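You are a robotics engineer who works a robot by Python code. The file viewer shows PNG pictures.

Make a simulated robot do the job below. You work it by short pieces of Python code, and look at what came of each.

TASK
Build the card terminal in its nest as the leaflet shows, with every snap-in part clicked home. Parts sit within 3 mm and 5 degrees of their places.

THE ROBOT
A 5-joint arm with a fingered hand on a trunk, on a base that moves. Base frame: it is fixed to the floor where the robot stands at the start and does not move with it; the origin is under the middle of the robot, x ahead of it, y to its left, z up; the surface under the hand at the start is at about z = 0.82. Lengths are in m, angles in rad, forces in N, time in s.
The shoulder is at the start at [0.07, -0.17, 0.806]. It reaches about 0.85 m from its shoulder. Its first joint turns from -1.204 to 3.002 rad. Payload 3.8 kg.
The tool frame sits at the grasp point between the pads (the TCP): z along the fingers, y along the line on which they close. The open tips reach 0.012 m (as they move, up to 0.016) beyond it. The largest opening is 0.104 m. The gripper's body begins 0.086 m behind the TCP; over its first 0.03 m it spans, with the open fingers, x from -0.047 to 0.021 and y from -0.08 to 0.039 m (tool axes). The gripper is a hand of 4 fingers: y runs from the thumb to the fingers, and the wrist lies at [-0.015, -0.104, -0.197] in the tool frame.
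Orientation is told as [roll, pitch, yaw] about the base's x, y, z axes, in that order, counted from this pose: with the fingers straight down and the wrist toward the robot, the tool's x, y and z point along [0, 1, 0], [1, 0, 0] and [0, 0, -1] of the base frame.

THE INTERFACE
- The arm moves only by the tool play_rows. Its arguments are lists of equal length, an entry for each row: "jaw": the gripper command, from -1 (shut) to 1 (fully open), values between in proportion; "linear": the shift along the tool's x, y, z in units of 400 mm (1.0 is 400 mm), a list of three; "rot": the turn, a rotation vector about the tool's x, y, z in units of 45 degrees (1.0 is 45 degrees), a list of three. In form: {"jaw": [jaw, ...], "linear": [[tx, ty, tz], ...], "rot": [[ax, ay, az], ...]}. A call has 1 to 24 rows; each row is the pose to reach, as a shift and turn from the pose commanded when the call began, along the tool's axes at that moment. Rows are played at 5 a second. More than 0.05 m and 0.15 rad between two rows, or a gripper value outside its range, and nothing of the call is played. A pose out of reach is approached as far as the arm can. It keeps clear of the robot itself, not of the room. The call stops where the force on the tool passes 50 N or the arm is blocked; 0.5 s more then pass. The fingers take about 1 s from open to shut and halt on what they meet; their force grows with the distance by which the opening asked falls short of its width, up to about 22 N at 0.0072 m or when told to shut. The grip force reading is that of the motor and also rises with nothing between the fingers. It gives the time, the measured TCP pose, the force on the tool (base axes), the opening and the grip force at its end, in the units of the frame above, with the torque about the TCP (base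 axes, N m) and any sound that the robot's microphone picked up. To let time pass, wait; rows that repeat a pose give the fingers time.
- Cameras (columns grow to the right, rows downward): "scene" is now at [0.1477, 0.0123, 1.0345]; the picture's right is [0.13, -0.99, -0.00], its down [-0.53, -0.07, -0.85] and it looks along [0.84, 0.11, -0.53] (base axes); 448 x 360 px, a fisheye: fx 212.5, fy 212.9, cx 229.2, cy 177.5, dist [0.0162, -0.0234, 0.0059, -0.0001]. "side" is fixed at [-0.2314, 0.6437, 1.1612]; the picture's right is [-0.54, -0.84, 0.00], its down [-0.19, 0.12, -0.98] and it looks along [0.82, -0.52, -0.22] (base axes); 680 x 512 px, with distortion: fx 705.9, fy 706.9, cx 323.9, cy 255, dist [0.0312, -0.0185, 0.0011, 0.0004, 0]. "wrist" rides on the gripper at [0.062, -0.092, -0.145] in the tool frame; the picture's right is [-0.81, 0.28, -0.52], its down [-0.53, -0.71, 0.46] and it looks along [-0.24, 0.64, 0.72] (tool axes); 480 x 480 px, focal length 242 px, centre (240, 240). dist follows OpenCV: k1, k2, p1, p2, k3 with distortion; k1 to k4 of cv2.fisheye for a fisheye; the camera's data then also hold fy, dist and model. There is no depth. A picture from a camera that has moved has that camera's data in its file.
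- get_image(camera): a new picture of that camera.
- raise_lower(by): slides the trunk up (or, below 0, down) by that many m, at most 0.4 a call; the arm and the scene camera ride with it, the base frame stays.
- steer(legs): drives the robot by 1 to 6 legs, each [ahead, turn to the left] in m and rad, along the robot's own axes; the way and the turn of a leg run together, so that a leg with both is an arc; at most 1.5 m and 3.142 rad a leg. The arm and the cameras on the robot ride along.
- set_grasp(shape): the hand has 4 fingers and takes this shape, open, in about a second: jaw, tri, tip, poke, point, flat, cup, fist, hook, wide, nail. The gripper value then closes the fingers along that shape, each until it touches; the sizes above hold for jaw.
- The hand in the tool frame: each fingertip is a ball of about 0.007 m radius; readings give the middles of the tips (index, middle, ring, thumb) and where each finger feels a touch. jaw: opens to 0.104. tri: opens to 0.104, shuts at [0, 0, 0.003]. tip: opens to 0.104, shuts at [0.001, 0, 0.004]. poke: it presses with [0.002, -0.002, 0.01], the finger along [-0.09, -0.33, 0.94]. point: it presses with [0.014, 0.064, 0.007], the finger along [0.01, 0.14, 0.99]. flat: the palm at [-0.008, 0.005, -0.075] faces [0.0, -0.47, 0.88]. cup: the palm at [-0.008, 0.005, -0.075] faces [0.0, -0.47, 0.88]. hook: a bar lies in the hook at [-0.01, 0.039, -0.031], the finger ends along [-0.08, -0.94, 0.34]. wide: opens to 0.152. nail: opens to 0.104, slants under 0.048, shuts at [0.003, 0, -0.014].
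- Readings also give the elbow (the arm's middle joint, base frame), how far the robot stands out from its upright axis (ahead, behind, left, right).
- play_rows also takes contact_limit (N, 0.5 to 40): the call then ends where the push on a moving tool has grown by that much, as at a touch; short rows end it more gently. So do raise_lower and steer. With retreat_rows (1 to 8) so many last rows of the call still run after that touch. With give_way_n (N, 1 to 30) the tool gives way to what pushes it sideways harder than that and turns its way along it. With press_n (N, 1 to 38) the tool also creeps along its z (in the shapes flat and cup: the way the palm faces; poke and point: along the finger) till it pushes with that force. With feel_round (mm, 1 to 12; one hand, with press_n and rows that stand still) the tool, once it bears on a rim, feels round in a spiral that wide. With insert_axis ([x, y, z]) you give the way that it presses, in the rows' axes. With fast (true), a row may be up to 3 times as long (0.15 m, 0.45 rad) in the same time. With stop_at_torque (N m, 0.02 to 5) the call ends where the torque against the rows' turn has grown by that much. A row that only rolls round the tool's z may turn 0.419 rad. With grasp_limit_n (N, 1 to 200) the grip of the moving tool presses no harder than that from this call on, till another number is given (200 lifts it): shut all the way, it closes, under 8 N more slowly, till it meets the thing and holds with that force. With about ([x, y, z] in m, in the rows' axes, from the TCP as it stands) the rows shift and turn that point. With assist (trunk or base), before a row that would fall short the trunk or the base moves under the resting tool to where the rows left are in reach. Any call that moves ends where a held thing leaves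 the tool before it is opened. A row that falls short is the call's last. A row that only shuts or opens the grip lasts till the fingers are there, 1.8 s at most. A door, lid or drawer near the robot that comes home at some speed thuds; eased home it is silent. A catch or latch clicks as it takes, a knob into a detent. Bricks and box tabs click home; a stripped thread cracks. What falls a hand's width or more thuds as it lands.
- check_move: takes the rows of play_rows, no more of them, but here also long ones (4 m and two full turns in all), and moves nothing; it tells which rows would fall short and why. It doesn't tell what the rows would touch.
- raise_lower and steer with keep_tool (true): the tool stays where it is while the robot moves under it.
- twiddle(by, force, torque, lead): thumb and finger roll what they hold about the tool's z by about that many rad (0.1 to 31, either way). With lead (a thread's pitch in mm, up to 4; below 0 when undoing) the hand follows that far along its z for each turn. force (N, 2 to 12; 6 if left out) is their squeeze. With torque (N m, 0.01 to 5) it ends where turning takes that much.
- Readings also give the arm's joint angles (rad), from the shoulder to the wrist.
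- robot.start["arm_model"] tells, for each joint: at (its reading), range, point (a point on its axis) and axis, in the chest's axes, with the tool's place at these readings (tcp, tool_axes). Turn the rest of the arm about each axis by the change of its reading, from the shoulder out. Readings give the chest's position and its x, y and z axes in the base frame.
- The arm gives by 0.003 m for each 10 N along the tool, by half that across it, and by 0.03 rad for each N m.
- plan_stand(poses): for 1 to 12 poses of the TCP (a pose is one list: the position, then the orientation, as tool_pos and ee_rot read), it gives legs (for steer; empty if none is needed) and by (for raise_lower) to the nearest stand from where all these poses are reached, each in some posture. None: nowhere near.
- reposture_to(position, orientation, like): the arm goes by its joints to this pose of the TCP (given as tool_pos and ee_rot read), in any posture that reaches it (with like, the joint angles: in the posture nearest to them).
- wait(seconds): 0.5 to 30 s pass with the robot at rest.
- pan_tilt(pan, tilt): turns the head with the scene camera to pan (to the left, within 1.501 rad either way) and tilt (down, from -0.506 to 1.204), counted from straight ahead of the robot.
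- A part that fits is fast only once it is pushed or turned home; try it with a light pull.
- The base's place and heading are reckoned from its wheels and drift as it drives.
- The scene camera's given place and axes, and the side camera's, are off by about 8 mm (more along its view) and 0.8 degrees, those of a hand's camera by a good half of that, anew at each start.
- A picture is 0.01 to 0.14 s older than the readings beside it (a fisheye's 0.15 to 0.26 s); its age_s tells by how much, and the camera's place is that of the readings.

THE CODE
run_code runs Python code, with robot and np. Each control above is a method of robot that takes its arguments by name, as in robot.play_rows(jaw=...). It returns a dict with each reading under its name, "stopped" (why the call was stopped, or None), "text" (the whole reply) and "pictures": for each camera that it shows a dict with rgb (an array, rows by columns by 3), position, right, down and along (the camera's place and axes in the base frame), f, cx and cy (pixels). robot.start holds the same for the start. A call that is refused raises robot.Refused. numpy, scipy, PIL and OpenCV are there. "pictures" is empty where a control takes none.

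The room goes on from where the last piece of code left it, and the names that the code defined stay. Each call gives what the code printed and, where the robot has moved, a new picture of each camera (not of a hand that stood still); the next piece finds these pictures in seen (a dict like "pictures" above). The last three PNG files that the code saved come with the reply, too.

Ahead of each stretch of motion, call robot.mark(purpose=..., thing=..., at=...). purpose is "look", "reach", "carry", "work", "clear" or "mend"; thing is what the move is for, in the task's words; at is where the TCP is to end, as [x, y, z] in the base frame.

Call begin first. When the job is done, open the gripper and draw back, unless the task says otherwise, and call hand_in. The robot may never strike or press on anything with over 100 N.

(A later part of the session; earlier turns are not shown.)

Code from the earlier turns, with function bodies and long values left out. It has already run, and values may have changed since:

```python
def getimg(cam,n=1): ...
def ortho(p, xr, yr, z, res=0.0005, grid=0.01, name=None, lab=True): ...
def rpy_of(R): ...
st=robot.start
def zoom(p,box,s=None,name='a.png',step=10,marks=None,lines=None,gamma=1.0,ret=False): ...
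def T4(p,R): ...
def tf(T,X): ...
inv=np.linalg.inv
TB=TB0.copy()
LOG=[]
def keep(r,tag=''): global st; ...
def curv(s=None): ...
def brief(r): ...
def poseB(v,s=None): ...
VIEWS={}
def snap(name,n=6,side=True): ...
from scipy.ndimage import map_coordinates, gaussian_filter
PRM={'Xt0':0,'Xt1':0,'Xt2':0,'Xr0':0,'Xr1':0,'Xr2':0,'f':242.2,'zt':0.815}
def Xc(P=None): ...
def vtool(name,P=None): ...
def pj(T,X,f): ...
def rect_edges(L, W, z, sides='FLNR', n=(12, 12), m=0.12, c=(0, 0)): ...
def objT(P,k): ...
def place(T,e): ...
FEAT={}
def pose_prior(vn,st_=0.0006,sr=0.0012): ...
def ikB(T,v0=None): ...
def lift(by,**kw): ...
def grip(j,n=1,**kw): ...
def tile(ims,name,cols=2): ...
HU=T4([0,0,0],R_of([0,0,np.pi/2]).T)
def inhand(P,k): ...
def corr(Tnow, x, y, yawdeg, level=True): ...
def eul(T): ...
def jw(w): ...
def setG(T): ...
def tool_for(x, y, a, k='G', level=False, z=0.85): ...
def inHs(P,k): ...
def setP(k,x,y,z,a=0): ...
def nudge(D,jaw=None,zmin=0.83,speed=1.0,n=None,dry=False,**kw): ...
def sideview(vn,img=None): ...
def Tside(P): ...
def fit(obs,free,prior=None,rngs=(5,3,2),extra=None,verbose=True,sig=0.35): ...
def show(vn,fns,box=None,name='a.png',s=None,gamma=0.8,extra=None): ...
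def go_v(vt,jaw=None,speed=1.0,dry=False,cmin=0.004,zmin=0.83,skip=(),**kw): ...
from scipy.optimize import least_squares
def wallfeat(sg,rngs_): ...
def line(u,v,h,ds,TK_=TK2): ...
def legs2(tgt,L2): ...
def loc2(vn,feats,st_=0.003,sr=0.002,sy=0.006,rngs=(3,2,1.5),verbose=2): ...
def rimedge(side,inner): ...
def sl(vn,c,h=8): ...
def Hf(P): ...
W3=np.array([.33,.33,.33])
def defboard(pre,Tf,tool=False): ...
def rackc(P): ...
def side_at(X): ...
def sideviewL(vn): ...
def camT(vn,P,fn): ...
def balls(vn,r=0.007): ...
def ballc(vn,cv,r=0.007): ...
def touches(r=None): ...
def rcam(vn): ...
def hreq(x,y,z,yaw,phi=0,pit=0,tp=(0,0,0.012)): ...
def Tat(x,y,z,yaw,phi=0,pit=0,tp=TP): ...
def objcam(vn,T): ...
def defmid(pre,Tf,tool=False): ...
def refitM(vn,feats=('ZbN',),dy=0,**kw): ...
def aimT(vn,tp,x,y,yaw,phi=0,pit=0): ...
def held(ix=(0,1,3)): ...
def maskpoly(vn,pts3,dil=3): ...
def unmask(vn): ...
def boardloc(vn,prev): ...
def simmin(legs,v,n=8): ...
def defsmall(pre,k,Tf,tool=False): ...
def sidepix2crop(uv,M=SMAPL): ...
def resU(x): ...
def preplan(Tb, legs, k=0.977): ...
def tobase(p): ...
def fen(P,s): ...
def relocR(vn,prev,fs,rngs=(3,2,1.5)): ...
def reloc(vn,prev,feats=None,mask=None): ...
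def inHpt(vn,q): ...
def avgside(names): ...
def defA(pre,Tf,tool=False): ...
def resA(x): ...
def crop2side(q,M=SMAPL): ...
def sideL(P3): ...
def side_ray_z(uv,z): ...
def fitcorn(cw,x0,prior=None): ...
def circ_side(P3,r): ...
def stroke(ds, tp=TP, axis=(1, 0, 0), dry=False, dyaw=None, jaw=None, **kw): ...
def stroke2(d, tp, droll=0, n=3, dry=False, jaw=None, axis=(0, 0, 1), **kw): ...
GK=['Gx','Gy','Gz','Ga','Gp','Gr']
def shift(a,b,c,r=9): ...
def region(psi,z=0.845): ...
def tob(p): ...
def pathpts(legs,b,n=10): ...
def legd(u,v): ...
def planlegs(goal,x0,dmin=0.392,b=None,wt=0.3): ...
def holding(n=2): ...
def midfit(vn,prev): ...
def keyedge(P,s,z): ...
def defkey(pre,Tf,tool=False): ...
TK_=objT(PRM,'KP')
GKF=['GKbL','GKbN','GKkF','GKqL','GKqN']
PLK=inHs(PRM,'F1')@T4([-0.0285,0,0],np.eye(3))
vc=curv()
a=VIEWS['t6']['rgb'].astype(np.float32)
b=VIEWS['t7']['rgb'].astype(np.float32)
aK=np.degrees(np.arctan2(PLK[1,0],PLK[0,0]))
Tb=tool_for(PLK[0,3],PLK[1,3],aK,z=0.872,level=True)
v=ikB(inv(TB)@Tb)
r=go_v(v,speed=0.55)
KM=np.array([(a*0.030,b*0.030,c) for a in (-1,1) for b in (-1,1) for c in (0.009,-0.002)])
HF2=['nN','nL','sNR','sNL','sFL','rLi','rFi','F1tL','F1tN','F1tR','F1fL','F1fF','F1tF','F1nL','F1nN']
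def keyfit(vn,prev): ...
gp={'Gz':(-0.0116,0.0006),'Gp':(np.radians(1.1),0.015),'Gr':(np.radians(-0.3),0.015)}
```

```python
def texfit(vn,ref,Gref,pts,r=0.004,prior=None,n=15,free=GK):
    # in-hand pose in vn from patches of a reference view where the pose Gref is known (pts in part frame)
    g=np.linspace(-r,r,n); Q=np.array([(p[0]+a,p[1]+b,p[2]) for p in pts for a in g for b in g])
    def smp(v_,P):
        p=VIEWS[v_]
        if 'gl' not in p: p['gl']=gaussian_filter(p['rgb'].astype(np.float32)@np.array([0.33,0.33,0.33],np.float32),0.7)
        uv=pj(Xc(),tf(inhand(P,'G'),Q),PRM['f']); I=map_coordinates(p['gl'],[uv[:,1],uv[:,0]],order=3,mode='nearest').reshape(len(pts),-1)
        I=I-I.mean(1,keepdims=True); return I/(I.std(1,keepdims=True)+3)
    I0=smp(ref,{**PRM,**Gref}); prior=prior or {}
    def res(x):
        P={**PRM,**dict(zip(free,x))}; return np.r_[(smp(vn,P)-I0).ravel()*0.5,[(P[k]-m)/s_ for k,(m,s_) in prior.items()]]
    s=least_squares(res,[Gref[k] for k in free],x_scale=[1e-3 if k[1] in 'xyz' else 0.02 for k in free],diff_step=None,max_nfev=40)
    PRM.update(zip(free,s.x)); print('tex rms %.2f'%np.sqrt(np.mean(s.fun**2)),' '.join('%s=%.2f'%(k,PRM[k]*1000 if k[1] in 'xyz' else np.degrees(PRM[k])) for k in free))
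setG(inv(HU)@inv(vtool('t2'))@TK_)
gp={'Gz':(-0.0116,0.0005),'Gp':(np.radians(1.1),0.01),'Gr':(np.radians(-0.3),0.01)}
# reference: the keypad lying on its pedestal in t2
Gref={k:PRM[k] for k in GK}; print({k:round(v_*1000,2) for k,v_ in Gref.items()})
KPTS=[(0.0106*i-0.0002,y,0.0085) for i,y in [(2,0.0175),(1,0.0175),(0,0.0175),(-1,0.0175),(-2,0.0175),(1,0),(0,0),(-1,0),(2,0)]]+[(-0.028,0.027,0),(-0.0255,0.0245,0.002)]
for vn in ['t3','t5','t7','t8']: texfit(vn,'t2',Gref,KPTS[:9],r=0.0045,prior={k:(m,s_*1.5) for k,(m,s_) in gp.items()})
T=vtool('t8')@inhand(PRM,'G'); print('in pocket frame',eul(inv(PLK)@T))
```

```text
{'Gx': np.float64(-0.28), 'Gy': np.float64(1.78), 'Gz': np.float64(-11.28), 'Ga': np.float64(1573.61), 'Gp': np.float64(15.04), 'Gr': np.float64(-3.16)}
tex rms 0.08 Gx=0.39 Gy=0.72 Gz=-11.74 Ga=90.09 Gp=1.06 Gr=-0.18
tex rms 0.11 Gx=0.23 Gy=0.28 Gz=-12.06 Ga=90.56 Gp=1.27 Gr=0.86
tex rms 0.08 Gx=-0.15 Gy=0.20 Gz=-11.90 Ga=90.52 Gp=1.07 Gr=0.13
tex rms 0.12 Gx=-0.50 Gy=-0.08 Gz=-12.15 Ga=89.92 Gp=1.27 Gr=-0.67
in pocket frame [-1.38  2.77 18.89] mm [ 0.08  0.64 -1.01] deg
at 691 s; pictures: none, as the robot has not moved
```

```python
def keyfit(vn,prev):
    texfit(vn,'t2',Gref,KPTS[:9],r=0.0045,prior={'Gz':(-0.012,0.0007),'Gp':(np.radians(1.15),0.012),'Gr':(0,0.012)})
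    maskpoly(vn,tf(vtool(vn)@inhand(PRM,'G'),KM),dil=2)
    relocR(vn,prev,[f for f in HF2 if f!='nN'],rngs=(3,2,1.5)); unmask(vn); T=vtool(vn)@inhand(PRM,'G'); print('in pocket frame',eul(inv(PLK)@T)); return T
D=corr(T,PLK[0,3],PLK[1,3],aK,level=False); dz=nudge(D,dry=True); assert dz>-0.008
r=nudge(D,n=2)
r=lift(0.0075-0.0189-dz); assert holding(); snap('t9')
Tp=keyfit('t9','t8')
a=ortho(objcam('t9',PLK),(-0.045,0.045),(-0.045,0.045),0.0025,res=0.00012,grid=0.01); b=zoom(VIEWS['t9']['side'],(370,285,480,360),7,None,10,ret=True)
tile([a,b],'a.png')
```

```text
nudge mm [ 1.4  -2.75  6.15] chest off 0.4
nudge mm [ 1.4  -2.75  6.15] chest off 0.4
t 691.6 stop None | tcp [-55.9  -3.5 890.4] rpy [ 0.23 -0.92  0.16] | F [0.2, -0.5, -1.0] M [0.01, 0.02, -0.01] | w 0.0456 gf 4.5 | base [-441.6  642.6] 13.94 chest 1.3314
   >> touch: [[0.0081, 0.0254, 0.0051], [-0.0062, 0.0282, 0.0111], -, [-0.0013, -0.0273, 0.0039]]
   >> joints allow a turn about the tool's z of: [0.0, 0.0]
t 692.5 stop None | tcp [-55.6  -2.9 872.3] rpy [ 0.06 -0.97  0.16] | F [0.0, 0.8, -0.4] M [-0.04, 0.0, -0.04] | w 0.0456 gf 4.4 | base [-441.6  642.7] 13.95 chest 1.3147
   >> touch: [[0.0093, 0.0259, 0.0052], [-0.0046, 0.0282, 0.0111], -, [-0.0004, -0.0265, 0.0033]]
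tex rms 0.10 Gx=-0.32 Gy=0.28 Gz=-12.45 Ga=90.21 Gp=1.38 Gr=-0.52
t9:nL 30/30 0.13 | t9:sNR 10/10 0.25 | t9:sNL 10/10 0.29 | t9:sFL 10/10 0.73 | t9:rLi 33/33 0.40 | t9:rFi 12/18 0.11 | t9:F1tL 22/22 0.29 | t9:F1tN 7/12 0.21 | t9:F1tR 0/22 0.00 | t9:F1fL 8/8 0.13 | t9:F1fF 3/10 0.13 | t9:F1tF 5/12 0.28 | t9:F1nL 0/10 0.00 | t9:F1nN 0/10 0.00
t9.t0=-1.86(0.14)  t9.t1=2.35(0.10)  t9.t2=0.72(0.28)  t9.r0=0.48(0.10)  t9.r1=0.34(0.08)  t9.r2=-0.12(0.05)
in pocket frame [-0.46  0.28  7.3 ] mm [0.   0.62 0.23] deg
at 693 s; pictures: scene, wrist, side, a.png
```

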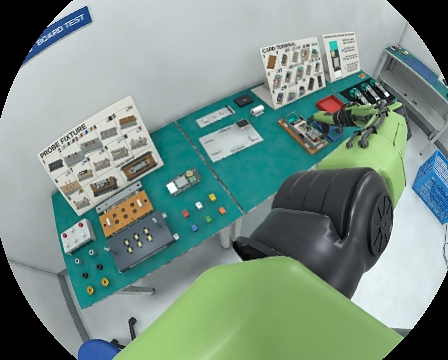

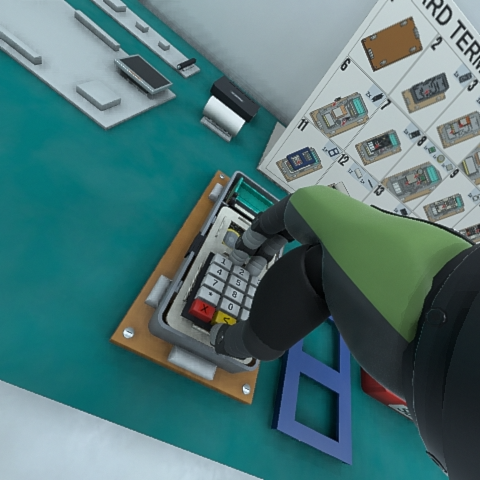

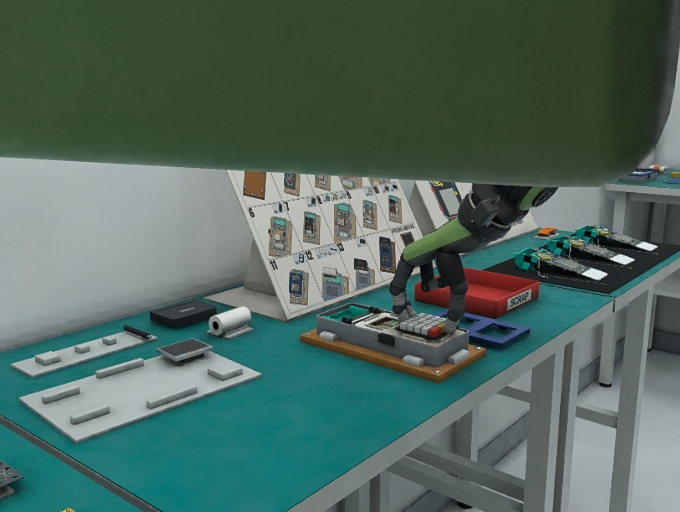

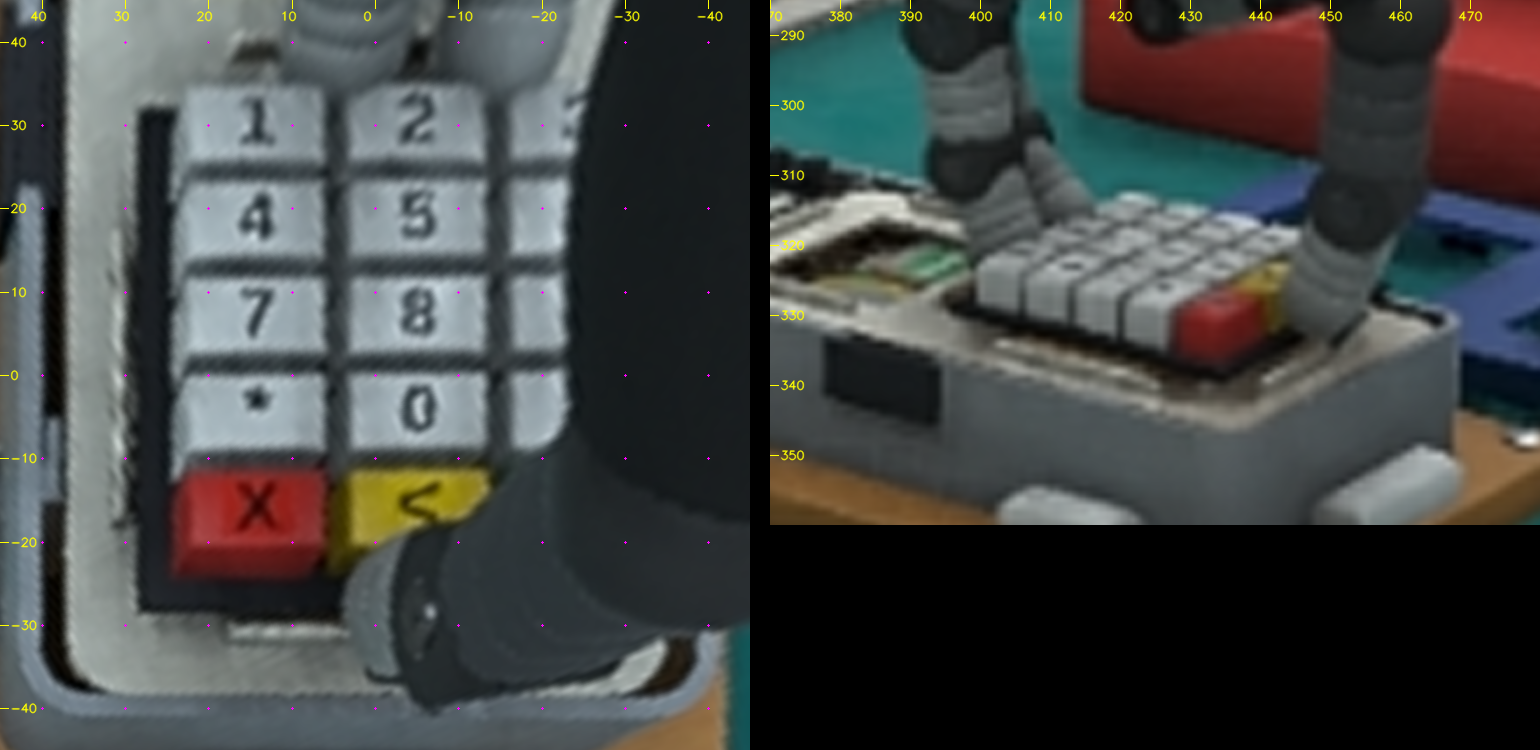

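```python
r=lift(-0.007,contact_limit=2.5); print(touches()); snap('t10')
Tp=keyfit('t10','t9')
a=ortho(objcam('t10',PLK),(-0.045,0.045),(-0.045,0.045),0.0025,res=0.00012,grid=0.01); b=zoom(VIEWS['t10']['side'],(370,285,480,360),7,None,10,ret=True)
tile([a,b],'a.png')
```

```text
t 693.6 stop the force on the tool changed by as much as was asked; the commanded pose is now the measured one | tcp [-55.3  -3.8 870.1] rpy [ 0.46 -1.03  0.22] | F [-0.2, 0.2, 1.4] M [0.0, -0.06, -0.06] | w 0.0464 gf 4.0 | base [-441.6  642.8] 13.94 chest 1.3091
   >> touch: [[0.0089, 0.0244, 0.0053], [-0.0063, 0.029, 0.0114], -, [0.0001, -0.0271, 0.0039]]
   >> stopped: the force on the tool changed by as much as was asked; the commanded pose is now the measured one
[[0.0089, 0.0244, 0.0053], [-0.0063, 0.029, 0.0114], None, [0.0001, -0.0271, 0.0039]]
tex rms 0.10 Gx=-0.18 Gy=-0.42 Gz=-12.32 Ga=90.45 Gp=1.05 Gr=-0.81
t10:nL 30/30 0.12 | t10:sNR 10/10 0.30 | t10:sNL 10/10 0.24 | t10:sFL 10/10 0.64 | t10:rLi 33/33 0.44 | t10:rFi 11/18 0.06 | t10:F1tL 22/22 0.27 | t10:F1tN 6/12 0.27 | t10:F1tR 0/22 0.00 | t10:F1fL 8/8 0.10 | t10:F1fF 3/10 0.22 | t10:F1tF 5/12 0.33 | t10:F1nL 0/10 0.00 | t10:F1nN 0/10 0.00
t10.t0=-1.30(0.14)  t10.t1=2.78(0.09)  t10.t2=-0.67(0.27)  t10.r0=0.46(0.10)  t10.r1=0.32(0.08)  t10.r2=-0.00(0.05)
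in pocket frame [-0.24 -0.29  3.84] mm [0.08 0.2  0.65] deg
at 694 s; pictures: scene, wrist, side, a.png
```

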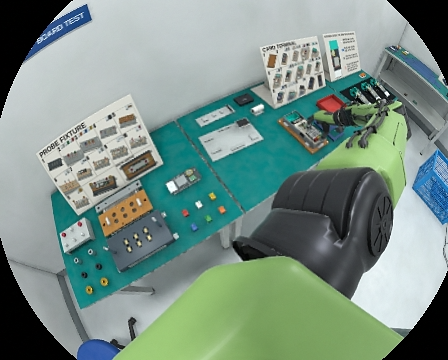

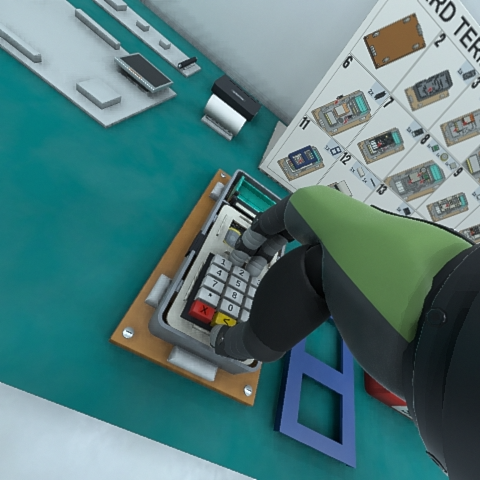

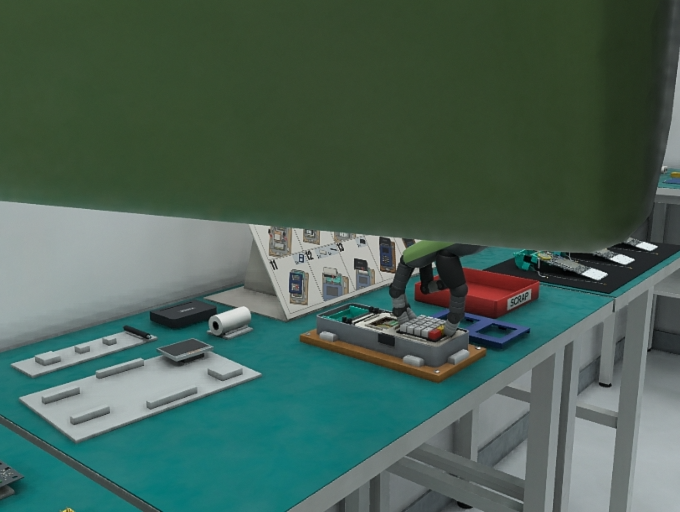

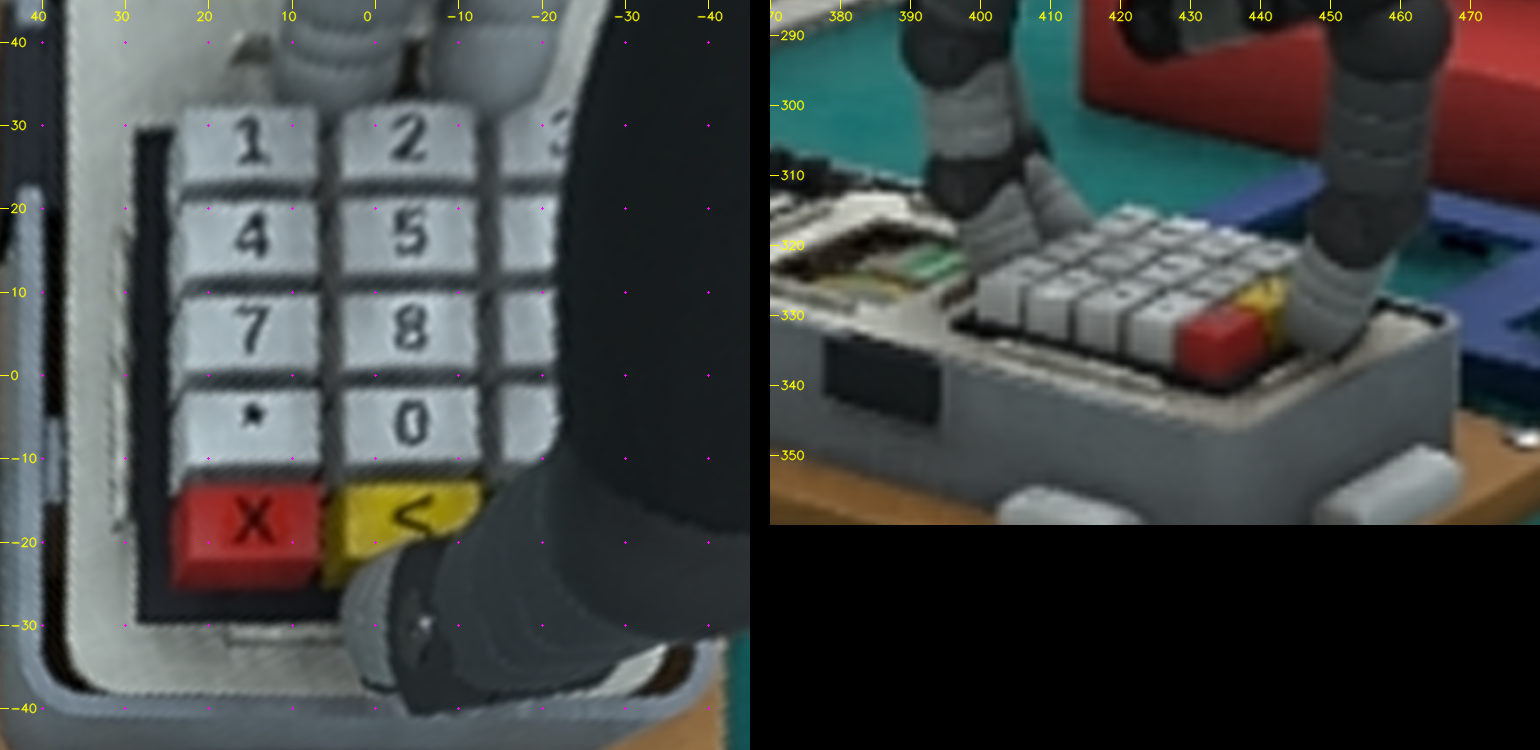

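```python
r=grip(jw(0.055),2); print(touches()); snap('t11')
Tp=keyfit('t11','t10')
```

```text
t 695.9 stop None | tcp [-56.7  -3.5 869.5] rpy [ 0.29 -0.8   0.28] | F [-0.4, 0.3, 0.0] M [0.01, 0.03, 0.0] | w 0.0555 gf 0.0 | base [-441.7  642.9] 13.94 chest 1.3107
   >> mean force: [-0.93, 0.18, 1.05]
   >> joints allow a turn about the tool's z of: [0.0, 0.0]
   tips [[0.0088, 0.0352, 0.0032], [-0.0087, 0.0357, 0.0039], [-0.0253, -0.0065, -0.0596], [-0.0003, -0.0349, 0.0029]]
[None, None, None, None]
tex rms 0.13 Gx=-0.64 Gy=-0.35 Gz=-12.89 Ga=90.07 Gp=1.28 Gr=-1.16
t11:nL 30/30 0.12 | t11:sNR 10/10 0.26 | t11:sNL 10/10 0.26 | t11:sFL 10/10 0.73 | t11:rLi 33/33 0.45 | t11:rFi 12/18 0.08 | t11:F1tL 22/22 0.24 | t11:F1tN 6/12 0.15 | t11:F1tR 0/22 0.00 | t11:F1fL 8/8 0.11 | t11:F1fF 3/10 0.19 | t11:F1tF 5/12 0.33 | t11:F1nL 0/10 0.00 | t11:F1nN 0/10 0.00
t11.t0=-0.67(0.14)  t11.t1=2.30(0.09)  t11.t2=0.66(0.27)  t11.r0=0.46(0.10)  t11.r1=0.23(0.08)  t11.r2=-0.10(0.05)
in pocket frame [-1.02  0.01  4.01] mm [-0.43  0.58  0.23] deg
at 696 s; pictures: scene, wrist, side
```

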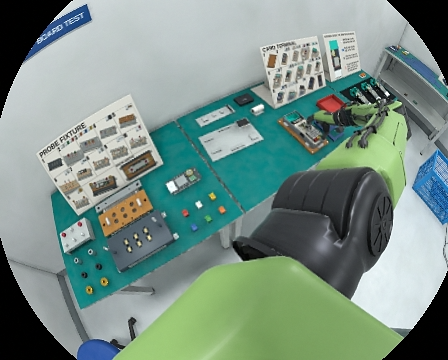

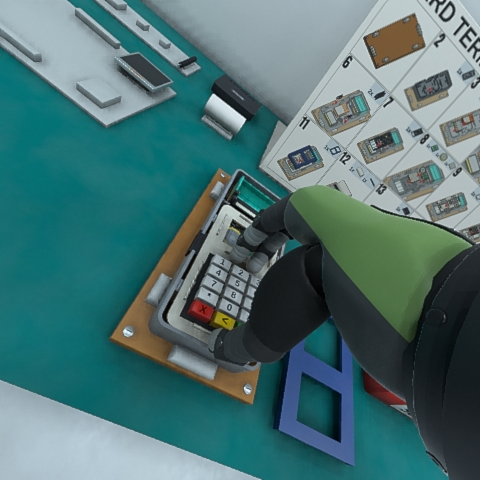

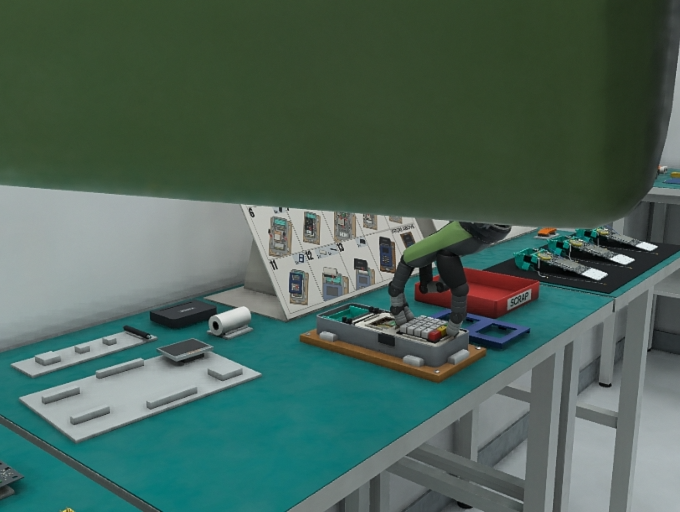

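```python
snap('t12',n=12); VIEWS['t12']['side']=getimg('side',12)
for k in pose_prior('t12'): PRM[k]=PRM[k.replace('t12','t11')]
a=zoom(VIEWS['t12'],(165,235,265,350),8,None,10,gamma=0.8,ret=True); b=zoom(VIEWS['t12']['side'],(385,300,470,355),11,None,10,ret=True,gamma=0.8)
tile([a,b],'a.png')
TFo=objT(PRM,'F')
ims=[ortho(objcam(v_,T_),(-0.068,0.018),(-0.04,0.04),z,res=0.00014,grid=0.01) for v_,T_,z in [('s20',inHs(PRM,'F1'),0.002),('s23',inHs(PRM,'F1'),0.002),('s10',TFo,0.002)]]
tile(ims,'b.png',3)
```

```text
at 696 s; pictures: a.png, b.png
```

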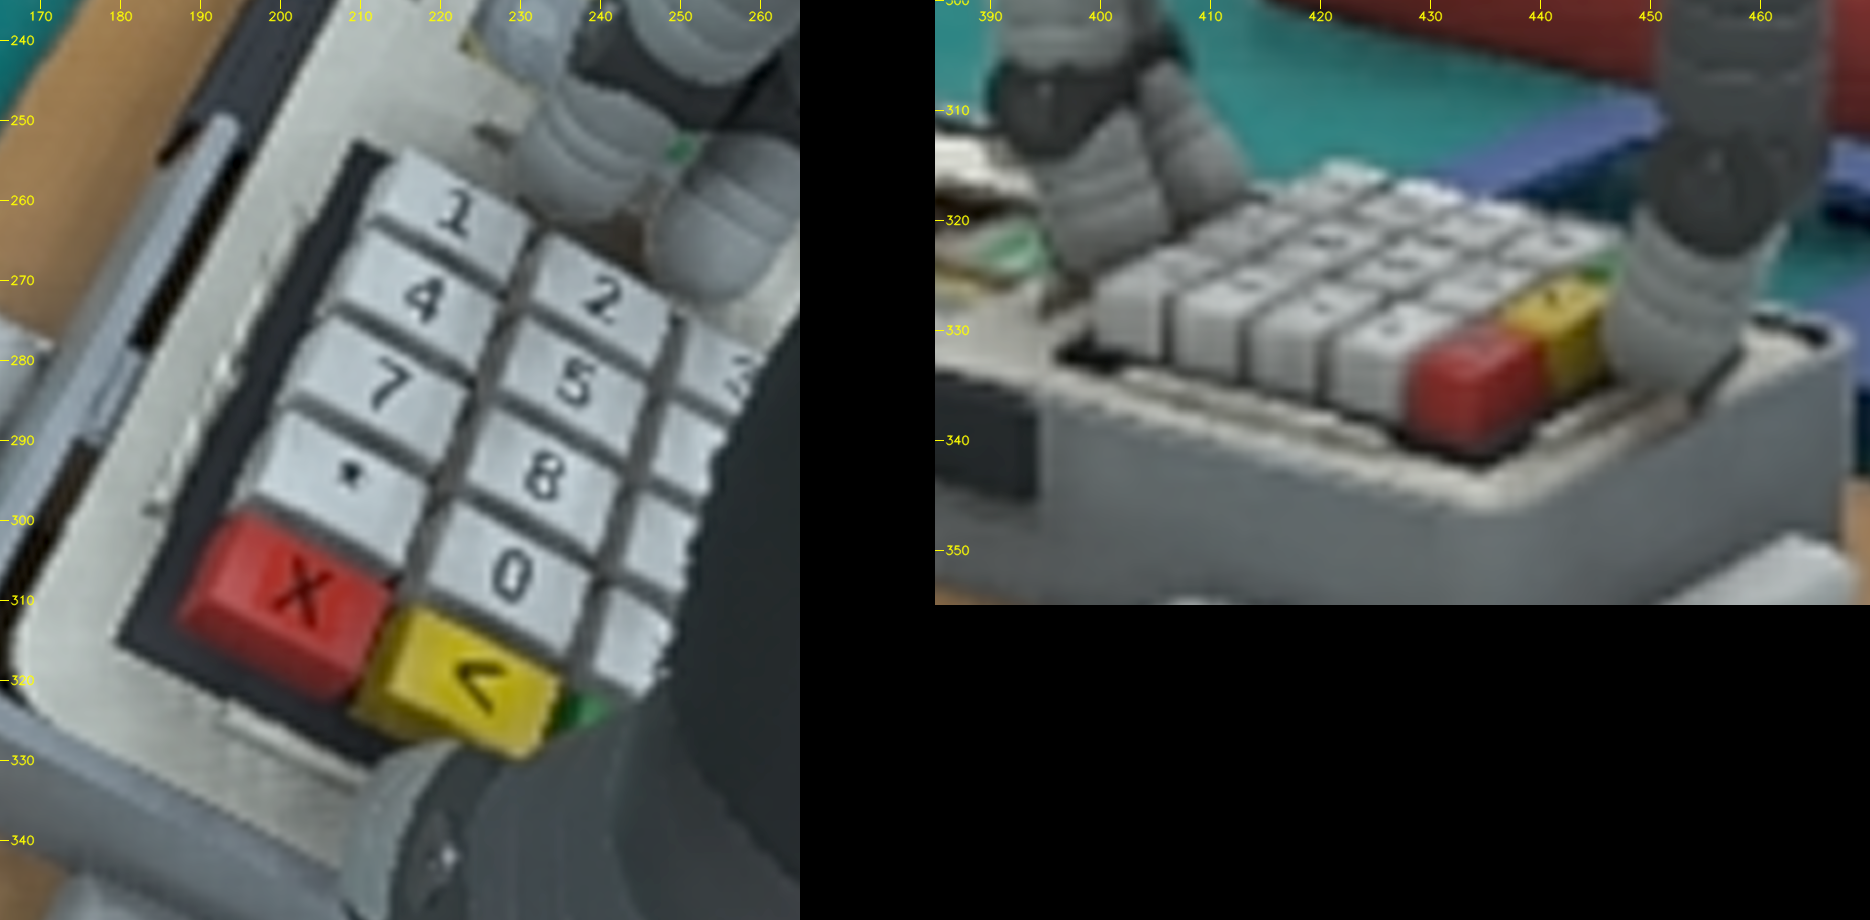

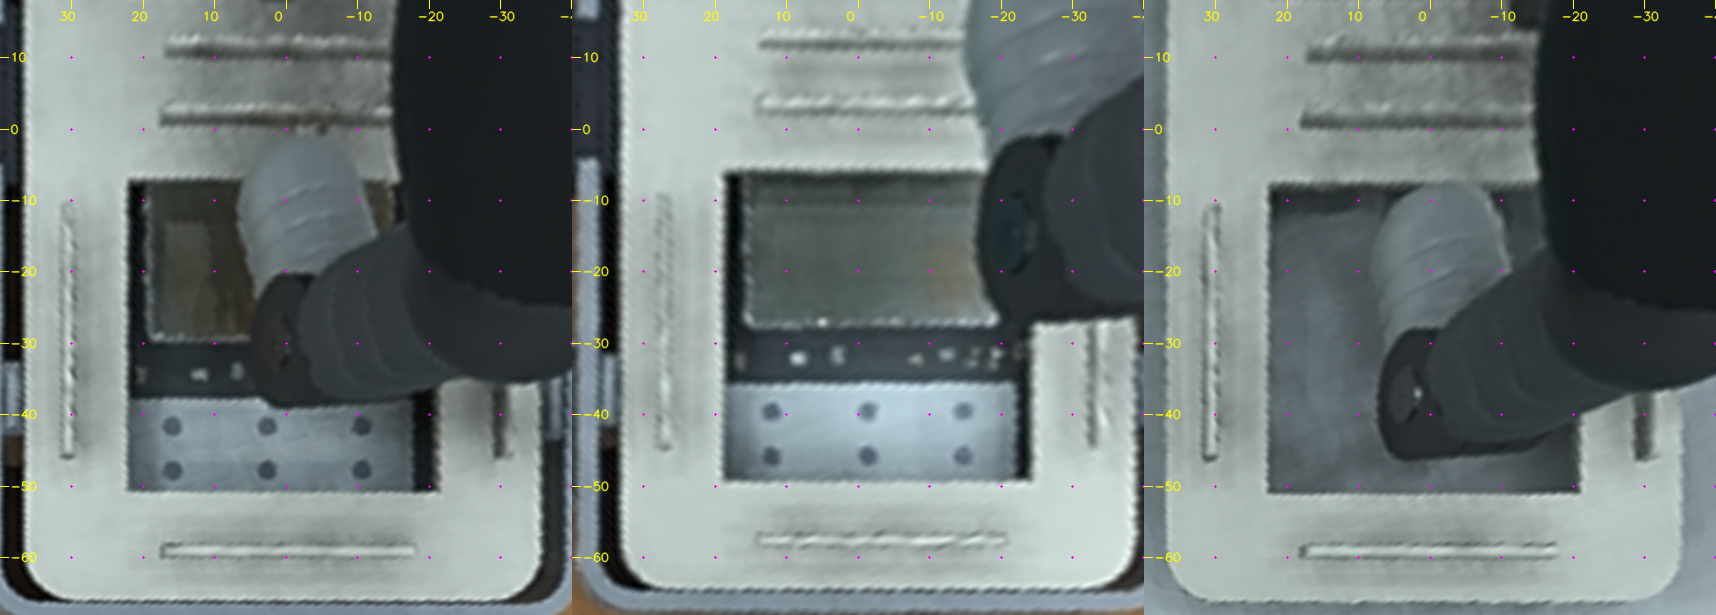

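```python
texfit('t12','t2',Gref,KPTS[:9]+[(0.0106*i-0.0002,y,0.0085) for i,y in [(-2,0)]],r=0.0045,prior={'Gp':(np.radians(0.8),0.02),'Gr':(0,0.02)})
T=vtool('t12')@inhand(PRM,'G'); print('in pocket frame',eul(inv(PLK)@T))
sa=[VIEWS[k]['side']['rgb'].astype(np.float32) for k in ['t9','t10','t12']]
for c in [(434,334),(412,326),(425,320)]: print(c,shift(sa[0],sa[1],c,7),shift(sa[1],sa[2],c,7))
c_=rcam(sideview('t12')) if False else None
Ts=Tside(PRM); p=PLK[:3,3]; q=inv(Ts)@np.r_[p,1]; print('px per mm z',706/q[2]/1000*0.93)
```

```text
tex rms 0.11 Gx=0.15 Gy=1.00 Gz=-14.93 Ga=90.13 Gp=0.30 Gr=-1.62
in pocket frame [ 0.36 -0.75  1.97] mm [-0.89 -0.4   0.28] deg
(434, 334) (array([0.6, 2.7], dtype=float32), 0.99) (array([-0.09,  1.07], dtype=float32), 0.98)
(412, 326) (array([-0.02,  2.45], dtype=float32), 0.88) (array([-0.1 ,  0.76], dtype=float32), 0.92)
(425, 320) None (array([1.43, 0.37], dtype=float32), 0.67)
px per mm z 0.7124076864083774
at 696 s; pictures: none, as the robot has not moved
```

```python
robot.mark(purpose="work",thing="keypad",at=tobase([PLK[0,3],PLK[1,3],0.876]))
r=lift(0.0125); r=grip(-1,2,grasp_limit_n=14)
r=lift(-0.010,contact_limit=11); print(touches()); snap('t13')
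```

```text
t 696.8 stop None | tcp [-56.2  -3.  881.3] rpy [ 0.4  -0.86  0.22] | F [-1.1, 0.0, 0.1] M [0.01, 0.01, 0.03] | w 0.0547 gf 0.0 | base [-441.6  642.9] 13.94 chest 1.3221
t 699.6 stop None | tcp [-56.3  -3.  881.6] rpy [ 0.4  -0.86  0.22] | F [-0.4, 0.4, 0.4] M [0.0, -0.01, -0.03] | w 0.0 gf 14.2 | base [-441.5  643. ] 13.93 chest 1.3221
   >> mean force: [0.08, 0.03, -0.1]
   >> joints allow a turn about the tool's z of: [0.0, 0.0]
   tips [[0.0081, 0.0025, 0.0042], [-0.0089, 0.0022, 0.0039], [-0.0257, -0.0066, -0.0591], [-0.0002, -0.0041, 0.0028]]
t 701.1 stop the force on the tool changed by as much as was asked; the commanded pose is now the measured one | tcp [-54.3  -4.8 877.5] rpy [ 0.11 -0.97  0.1 ] | F [0.6, -0.9, 3.6] M [-0.03, 0.02, 0.0] | w 0.0 gf 14.2 | base [-441.4  643.1] 13.93 chest 1.3148
   >> stopped: the force on the tool changed by as much as was asked; the commanded pose is now the measured one
[None, None, None, None]
at 702 s; pictures: scene, wrist, side
```

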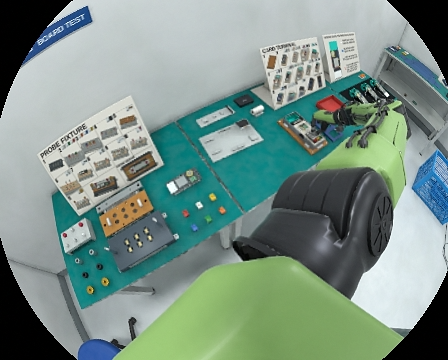

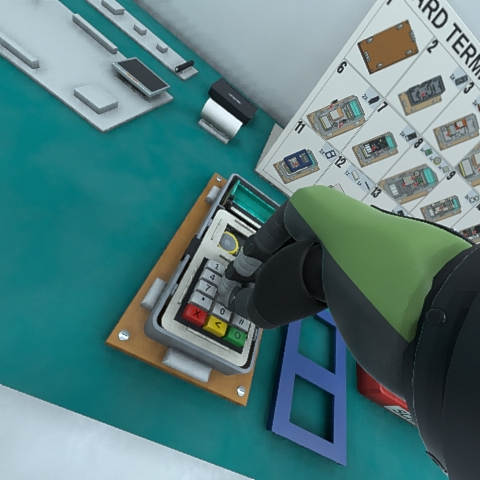

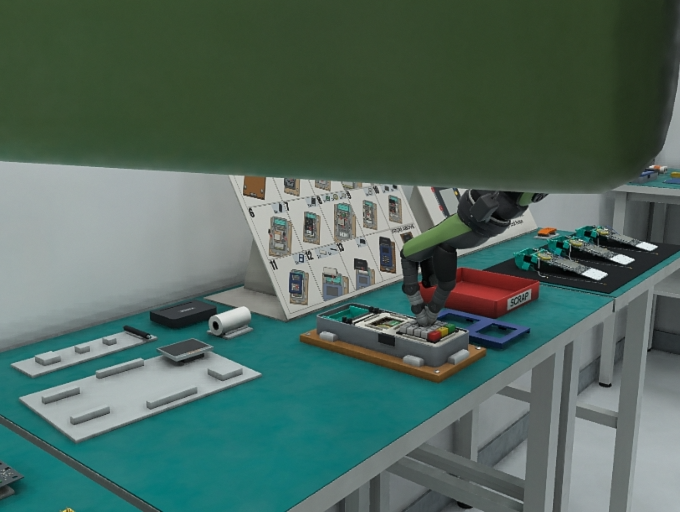

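```python
for i,(tag,r) in enumerate(LOG):
    h=[l for l in r['text'].split('\n') if l.startswith('heard')]
    if h: print(r['time'],tag,h,r['ft_force'],'prev',LOG[i-1][1]['ft_force'],r['gripper_width'],str(r['stopped'])[:30])
```

```text
81.1 trunk ['heard: snap'] [1.2, -1.3, 4.2] prev [0.4, -0.3, 0.1] 0.0072 the force on the tool changed 
148.5 trunk ['heard: snap'] [-2.7, -1.3, 22.0] prev [-0.2, 0.8, 0.1] 0.0002 the force on the tool changed 
168.8 rows ['heard: thud'] [-0.6, 0.5, 0.1] prev [0.2, 0.4, 0.4] 0.0 stopped in row 5: the held thi
198.8 trunk ['heard: snap'] [-1.2, -1.8, 8.0] prev [0.2, -0.4, 0.7] 0.0001 the force on the tool changed 
245.8 trunk ['heard: snap'] [-0.5, 0.0, 3.5] prev [0.1, -0.7, 0.2] 0.0 the force on the tool changed 
269.8 trunk ['heard: snap'] [0.8, 0.7, 0.3] prev [0.1, 0.2, 0.1] 0.0002 the force on the tool changed 
311.6 trunk ['heard: snap'] [-0.1, -0.1, 2.3] prev [-0.1, 0.5, -0.6] 0.0002 the force on the tool changed 
393.8 rows ['heard: thud'] [-0.3, 0.7, -0.4] prev [0.4, 0.0, -1.8] 0.0388 stopped in row 8: the held thi
526.9 trunk ['heard: snap'] [1.0, -1.0, 4.3] prev [0.2, -0.6, 3.1] 0.0256 the force on the tool changed 
529.5 trunk ['heard: pop'] [0.5, 0.9, 0.3] prev [-0.9, 2.4, 3.8] 0.0342 None
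534.6 trunk ['heard: snap'] [-0.6, 0.2, 2.8] prev [0.0, 0.2, 0.4] 0.0 the force on the tool changed 
576.4 trunk ['heard: snap'] [-0.5, -3.7, 6.6] prev [0.0, 0.9, 1.2] 0.0 the force on the tool changed 
615.0 trunk ['heard: snap'] [0.3, 1.2, 0.5] prev [0.3, 0.1, 0.0] 0.0043 the force on the tool changed 
668.6 trunk ['heard: snap'] [-1.1, -1.5, -1.7] prev [-0.2, -0.6, -0.6] 0.0206 the force on the tool changed
at 702 s; pictures: none, as the robot has not moved
```

```python
r=lift(-0.006,contact_limit=17); print(touches()); snap('t14')
setP('K1',0,0,0,0)
Tk=inv(inHs({**PRM,'Ex':0,'Ey':0,'Ez':0,'Ea':0},'E'))@PLK
setP('K1',Tk[0,3],Tk[1,3],Tk[2,3]+0.002,0.4)
defkey('K1',lambda P: inHs(P,'K1'))
relocR('t14','t11',[f for f in HF2 if f not in('nN','F1nL','F1nN')],rngs=(4,3,2,1.5))
K1F=['K1tL','K1tN','K1qL','K1qN']
fit([('t14',f) for f in K1F],['K1x','K1y','K1a'],rngs=(3,2,1.5)); print(eul(inv(PLK)@inHs(PRM,'K1')))
ortho(objcam('t14',PLK),(-0.045,0.045),(-0.045,0.045),0.002,res=0.0001,grid=0.01,name='a.png');
```

```text
t 703.0 stop the force on the tool changed by as much as was asked; the commanded pose is now the measured one | tcp [-52.8  -7.1 877.7] rpy [ 0.23 -0.97  0.16] | F [-0.1, 0.2, 5.2] M [0.03, 0.0, 0.03] | w 0.0 gf 13.9 | base [-441.3  643.2] 13.92 chest 1.309
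   >> stopped: the force on the tool changed by as much as was asked; the commanded pose is now the measured one
[None, None, None, None]
t14:nL 30/30 0.07 | t14:sNR 10/10 0.27 | t14:sNL 10/10 0.28 | t14:sFL 10/10 0.74 | t14:rLi 33/33 0.45 | t14:rFi 13/18 0.05 | t14:F1tL 22/22 0.27 | t14:F1tN 12/12 0.05 | t14:F1tR 5/22 0.14 | t14:F1fL 8/8 0.12 | t14:F1fF 5/10 0.20 | t14:F1tF 7/12 0.24
t14.t0=-0.97(0.11)  t14.t1=3.21(0.10)  t14.t2=-0.33(0.24)  t14.r0=0.45(0.10)  t14.r1=0.25(0.08)  t14.r2=0.00(0.05)
t14:K1tL 12/12 0.64 | t14:K1tN 12/12 1.03 | t14:K1qL 10/10 0.27 | t14:K1qN 12/12 0.31
K1x=-56.24(0.14)  K1y=-0.97(0.13)  K1a=0.39(0.33)
[ 0.34 -0.2   2.  ] mm [-0.02 -0.13 -0.08] deg
at 707 s; pictures: scene, wrist, side, a.png
```

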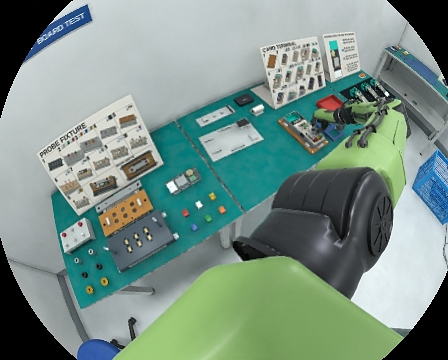

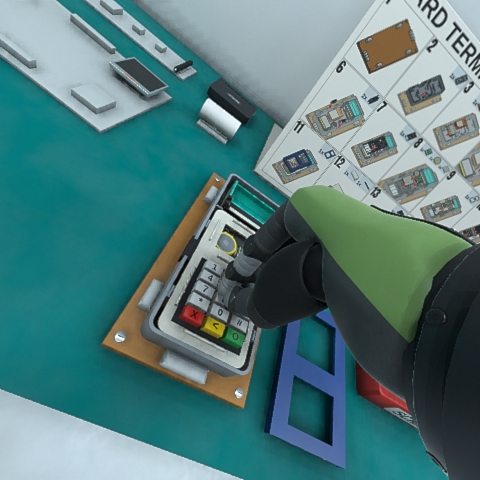

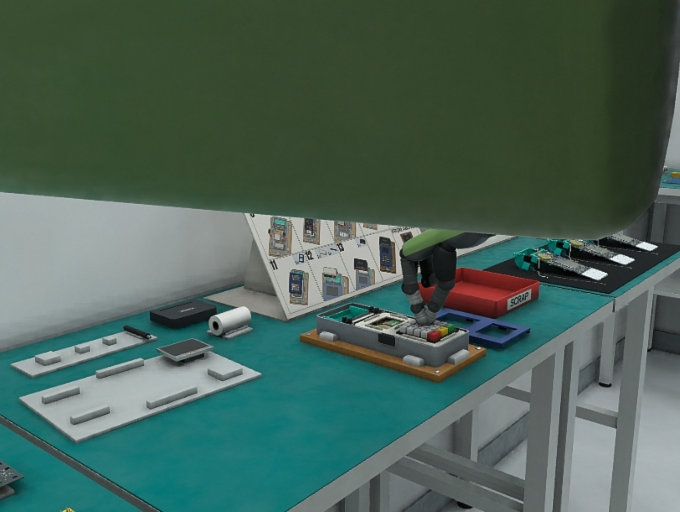

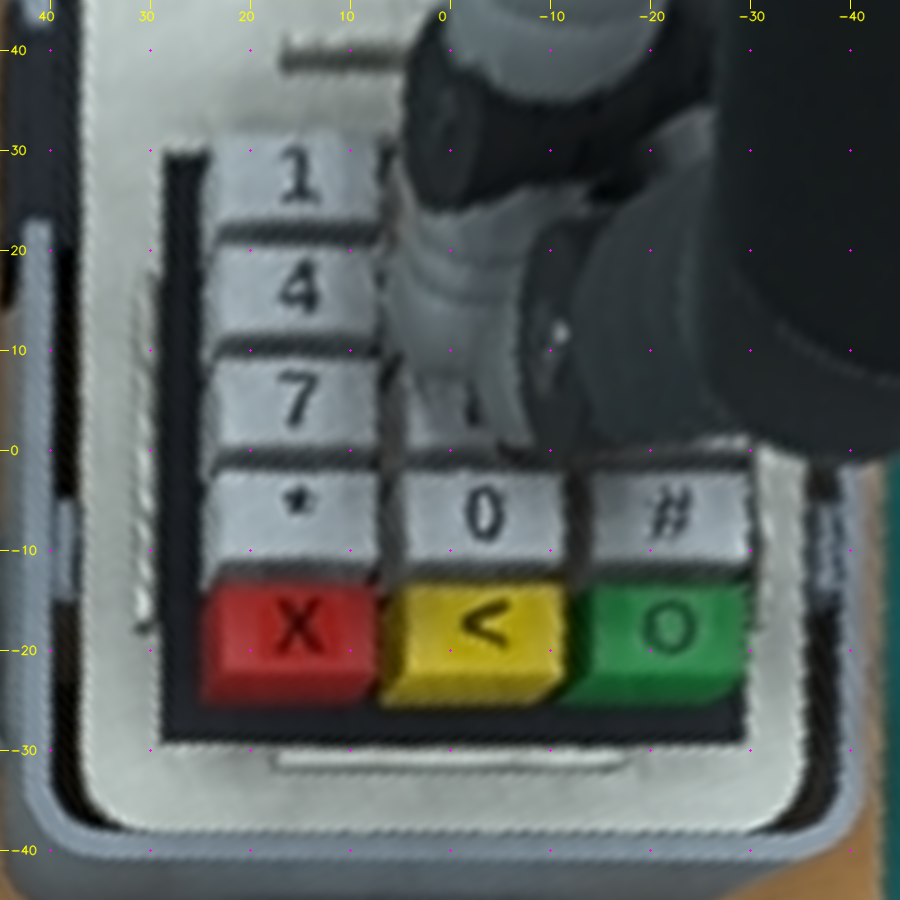

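```python
setP('DP',0.183,0.1985,0.835,-5.7); PRM.update({'DPL':0.046,'DPW':0.056,'DPT':0.005,'DPl':0.038,'DPw':0.052,'DPc':0.002})
def defdisp(pre,Tf,tool=False):
    ex=('tool',) if tool else ()
    for s in 'FLNR':
        FEAT[pre+'s'+s]=((lambda P,s=s: place(Tf(P),rect_edges(P['DPl'],P['DPw'],0,s,n=(10,14),m=0.07,c=(P['DPc'],0)))),-W3,10)+ex
        FEAT[pre+'t'+s]=((lambda P,s=s: place(Tf(P),rect_edges(P['DPL'],P['DPW'],0,s,n=(10,14),m=0.07))),np.array([0.6,0.2,0.2]),8)+ex
        FEAT[pre+'b'+s]=((lambda P,s=s: place(Tf(P),rect_edges(P['DPL'],P['DPW'],-P['DPT'],s,n=(10,14),m=0.07))),W3,6)+ex
    FEAT[pre+'o']=((lambda P: place(Tf(P),rect_edges(0.0035,0.018,0,'FLR',n=(2,6),m=0.25,c=(-0.0208,0)))),np.array([0.5,0,-1.0]),6)+ex
defdisp('DP',lambda P: objT(P,'DP'))
obs=[(v_,'DP'+f) for v_ in ['s0','s1','s5'] for f in ['sF','sL','sN','sR','tF','tL','tN']]+[(v_,'DP'+f) for v_ in ['t0'] for f in ['sF','sL','sN','tF','bN']]+[(v_,'DP'+f) for v_ in ['s6'] for f in ['sF','sL','sN','sR','tF','tR']]
fr=['DPx','DPy','DPz','DPa','DPL','DPW','DPl','DPw','DPc','DPT']
fit(obs,fr,{'DPT':(0.005,0.0005)},rngs=(3,2,1.5)); print({k:round(PRM[k]*1000,2) for k in fr})
a=show('s1',['DP'+f for f in ['sF','sL','sN','sR','tF','tL','tN']],(180,380,300,480),None,6); b=show('t0',['DP'+f for f in ['sF','sL','sN','tF','bN','bL']],(190,195,280,285),None,7)
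tile([a,b],'a.png')
```

```text
s0:DPsF 12/14 0.23 | s0:DPsL 10/10 0.10 | s0:DPsN 14/14 0.10 | s0:DPsR 0/10 0.00 | s0:DPtF 11/14 0.08 | s0:DPtL 10/10 0.08 | s0:DPtN 14/14 0.20 | s1:DPsF 8/14 0.24 | s1:DPsL 10/10 0.10 | s1:DPsN 11/14 0.06 | s1:DPsR 0/10 0.00 | s1:DPtF 8/14 0.05 | s1:DPtL 10/10 0.16 | s1:DPtN 11/14 0.27 | s5:DPsF 8/14 0.61 | s5:DPsL 0/10 0.00 | s5:DPsN 12/14 0.51 | s5:DPsR 0/10 0.00 | s5:DPtF 8/14 0.90 | s5:DPtL 0/10 0.00 | s5:DPtN 12/14 0.41 | t0:DPsF 8/14 0.04 | t0:DPsL 10/10 0.06 | t0:DPsN 6/14 0.38 | t0:DPtF 8/14 0.68 | t0:DPbN 2/14 1.08 | s6:DPsF 14/14 0.42 | s6:DPsL 10/10 0.85 | s6:DPsN 14/14 0.15 | s6:DPsR 10/10 0.37 | s6:DPtF 14/14 0.18 | s6:DPtR 10/10 0.53
DPx=183.15(0.21)  DPy=198.99(0.14)  DPz=835.07(0.37)  DPa=-5.69(0.16)  DPL=47.14(0.16)  DPW=55.53(0.36)  DPl=38.00(0.15)  DPw=51.09(0.31)  DPc=2.05(0.09)  DPT=4.84(0.49)
{'DPx': np.float64(183.15), 'DPy': np.float64(198.99), 'DPz': np.float64(835.07), 'DPa': np.float64(-99.27), 'DPL': np.float64(47.14), 'DPW': np.float64(55.53), 'DPl': np.float64(38.0), 'DPw': np.float64(51.09), 'DPc': np.float64(2.05), 'DPT': np.float64(4.84)}
at 707 s; pictures: a.png
```

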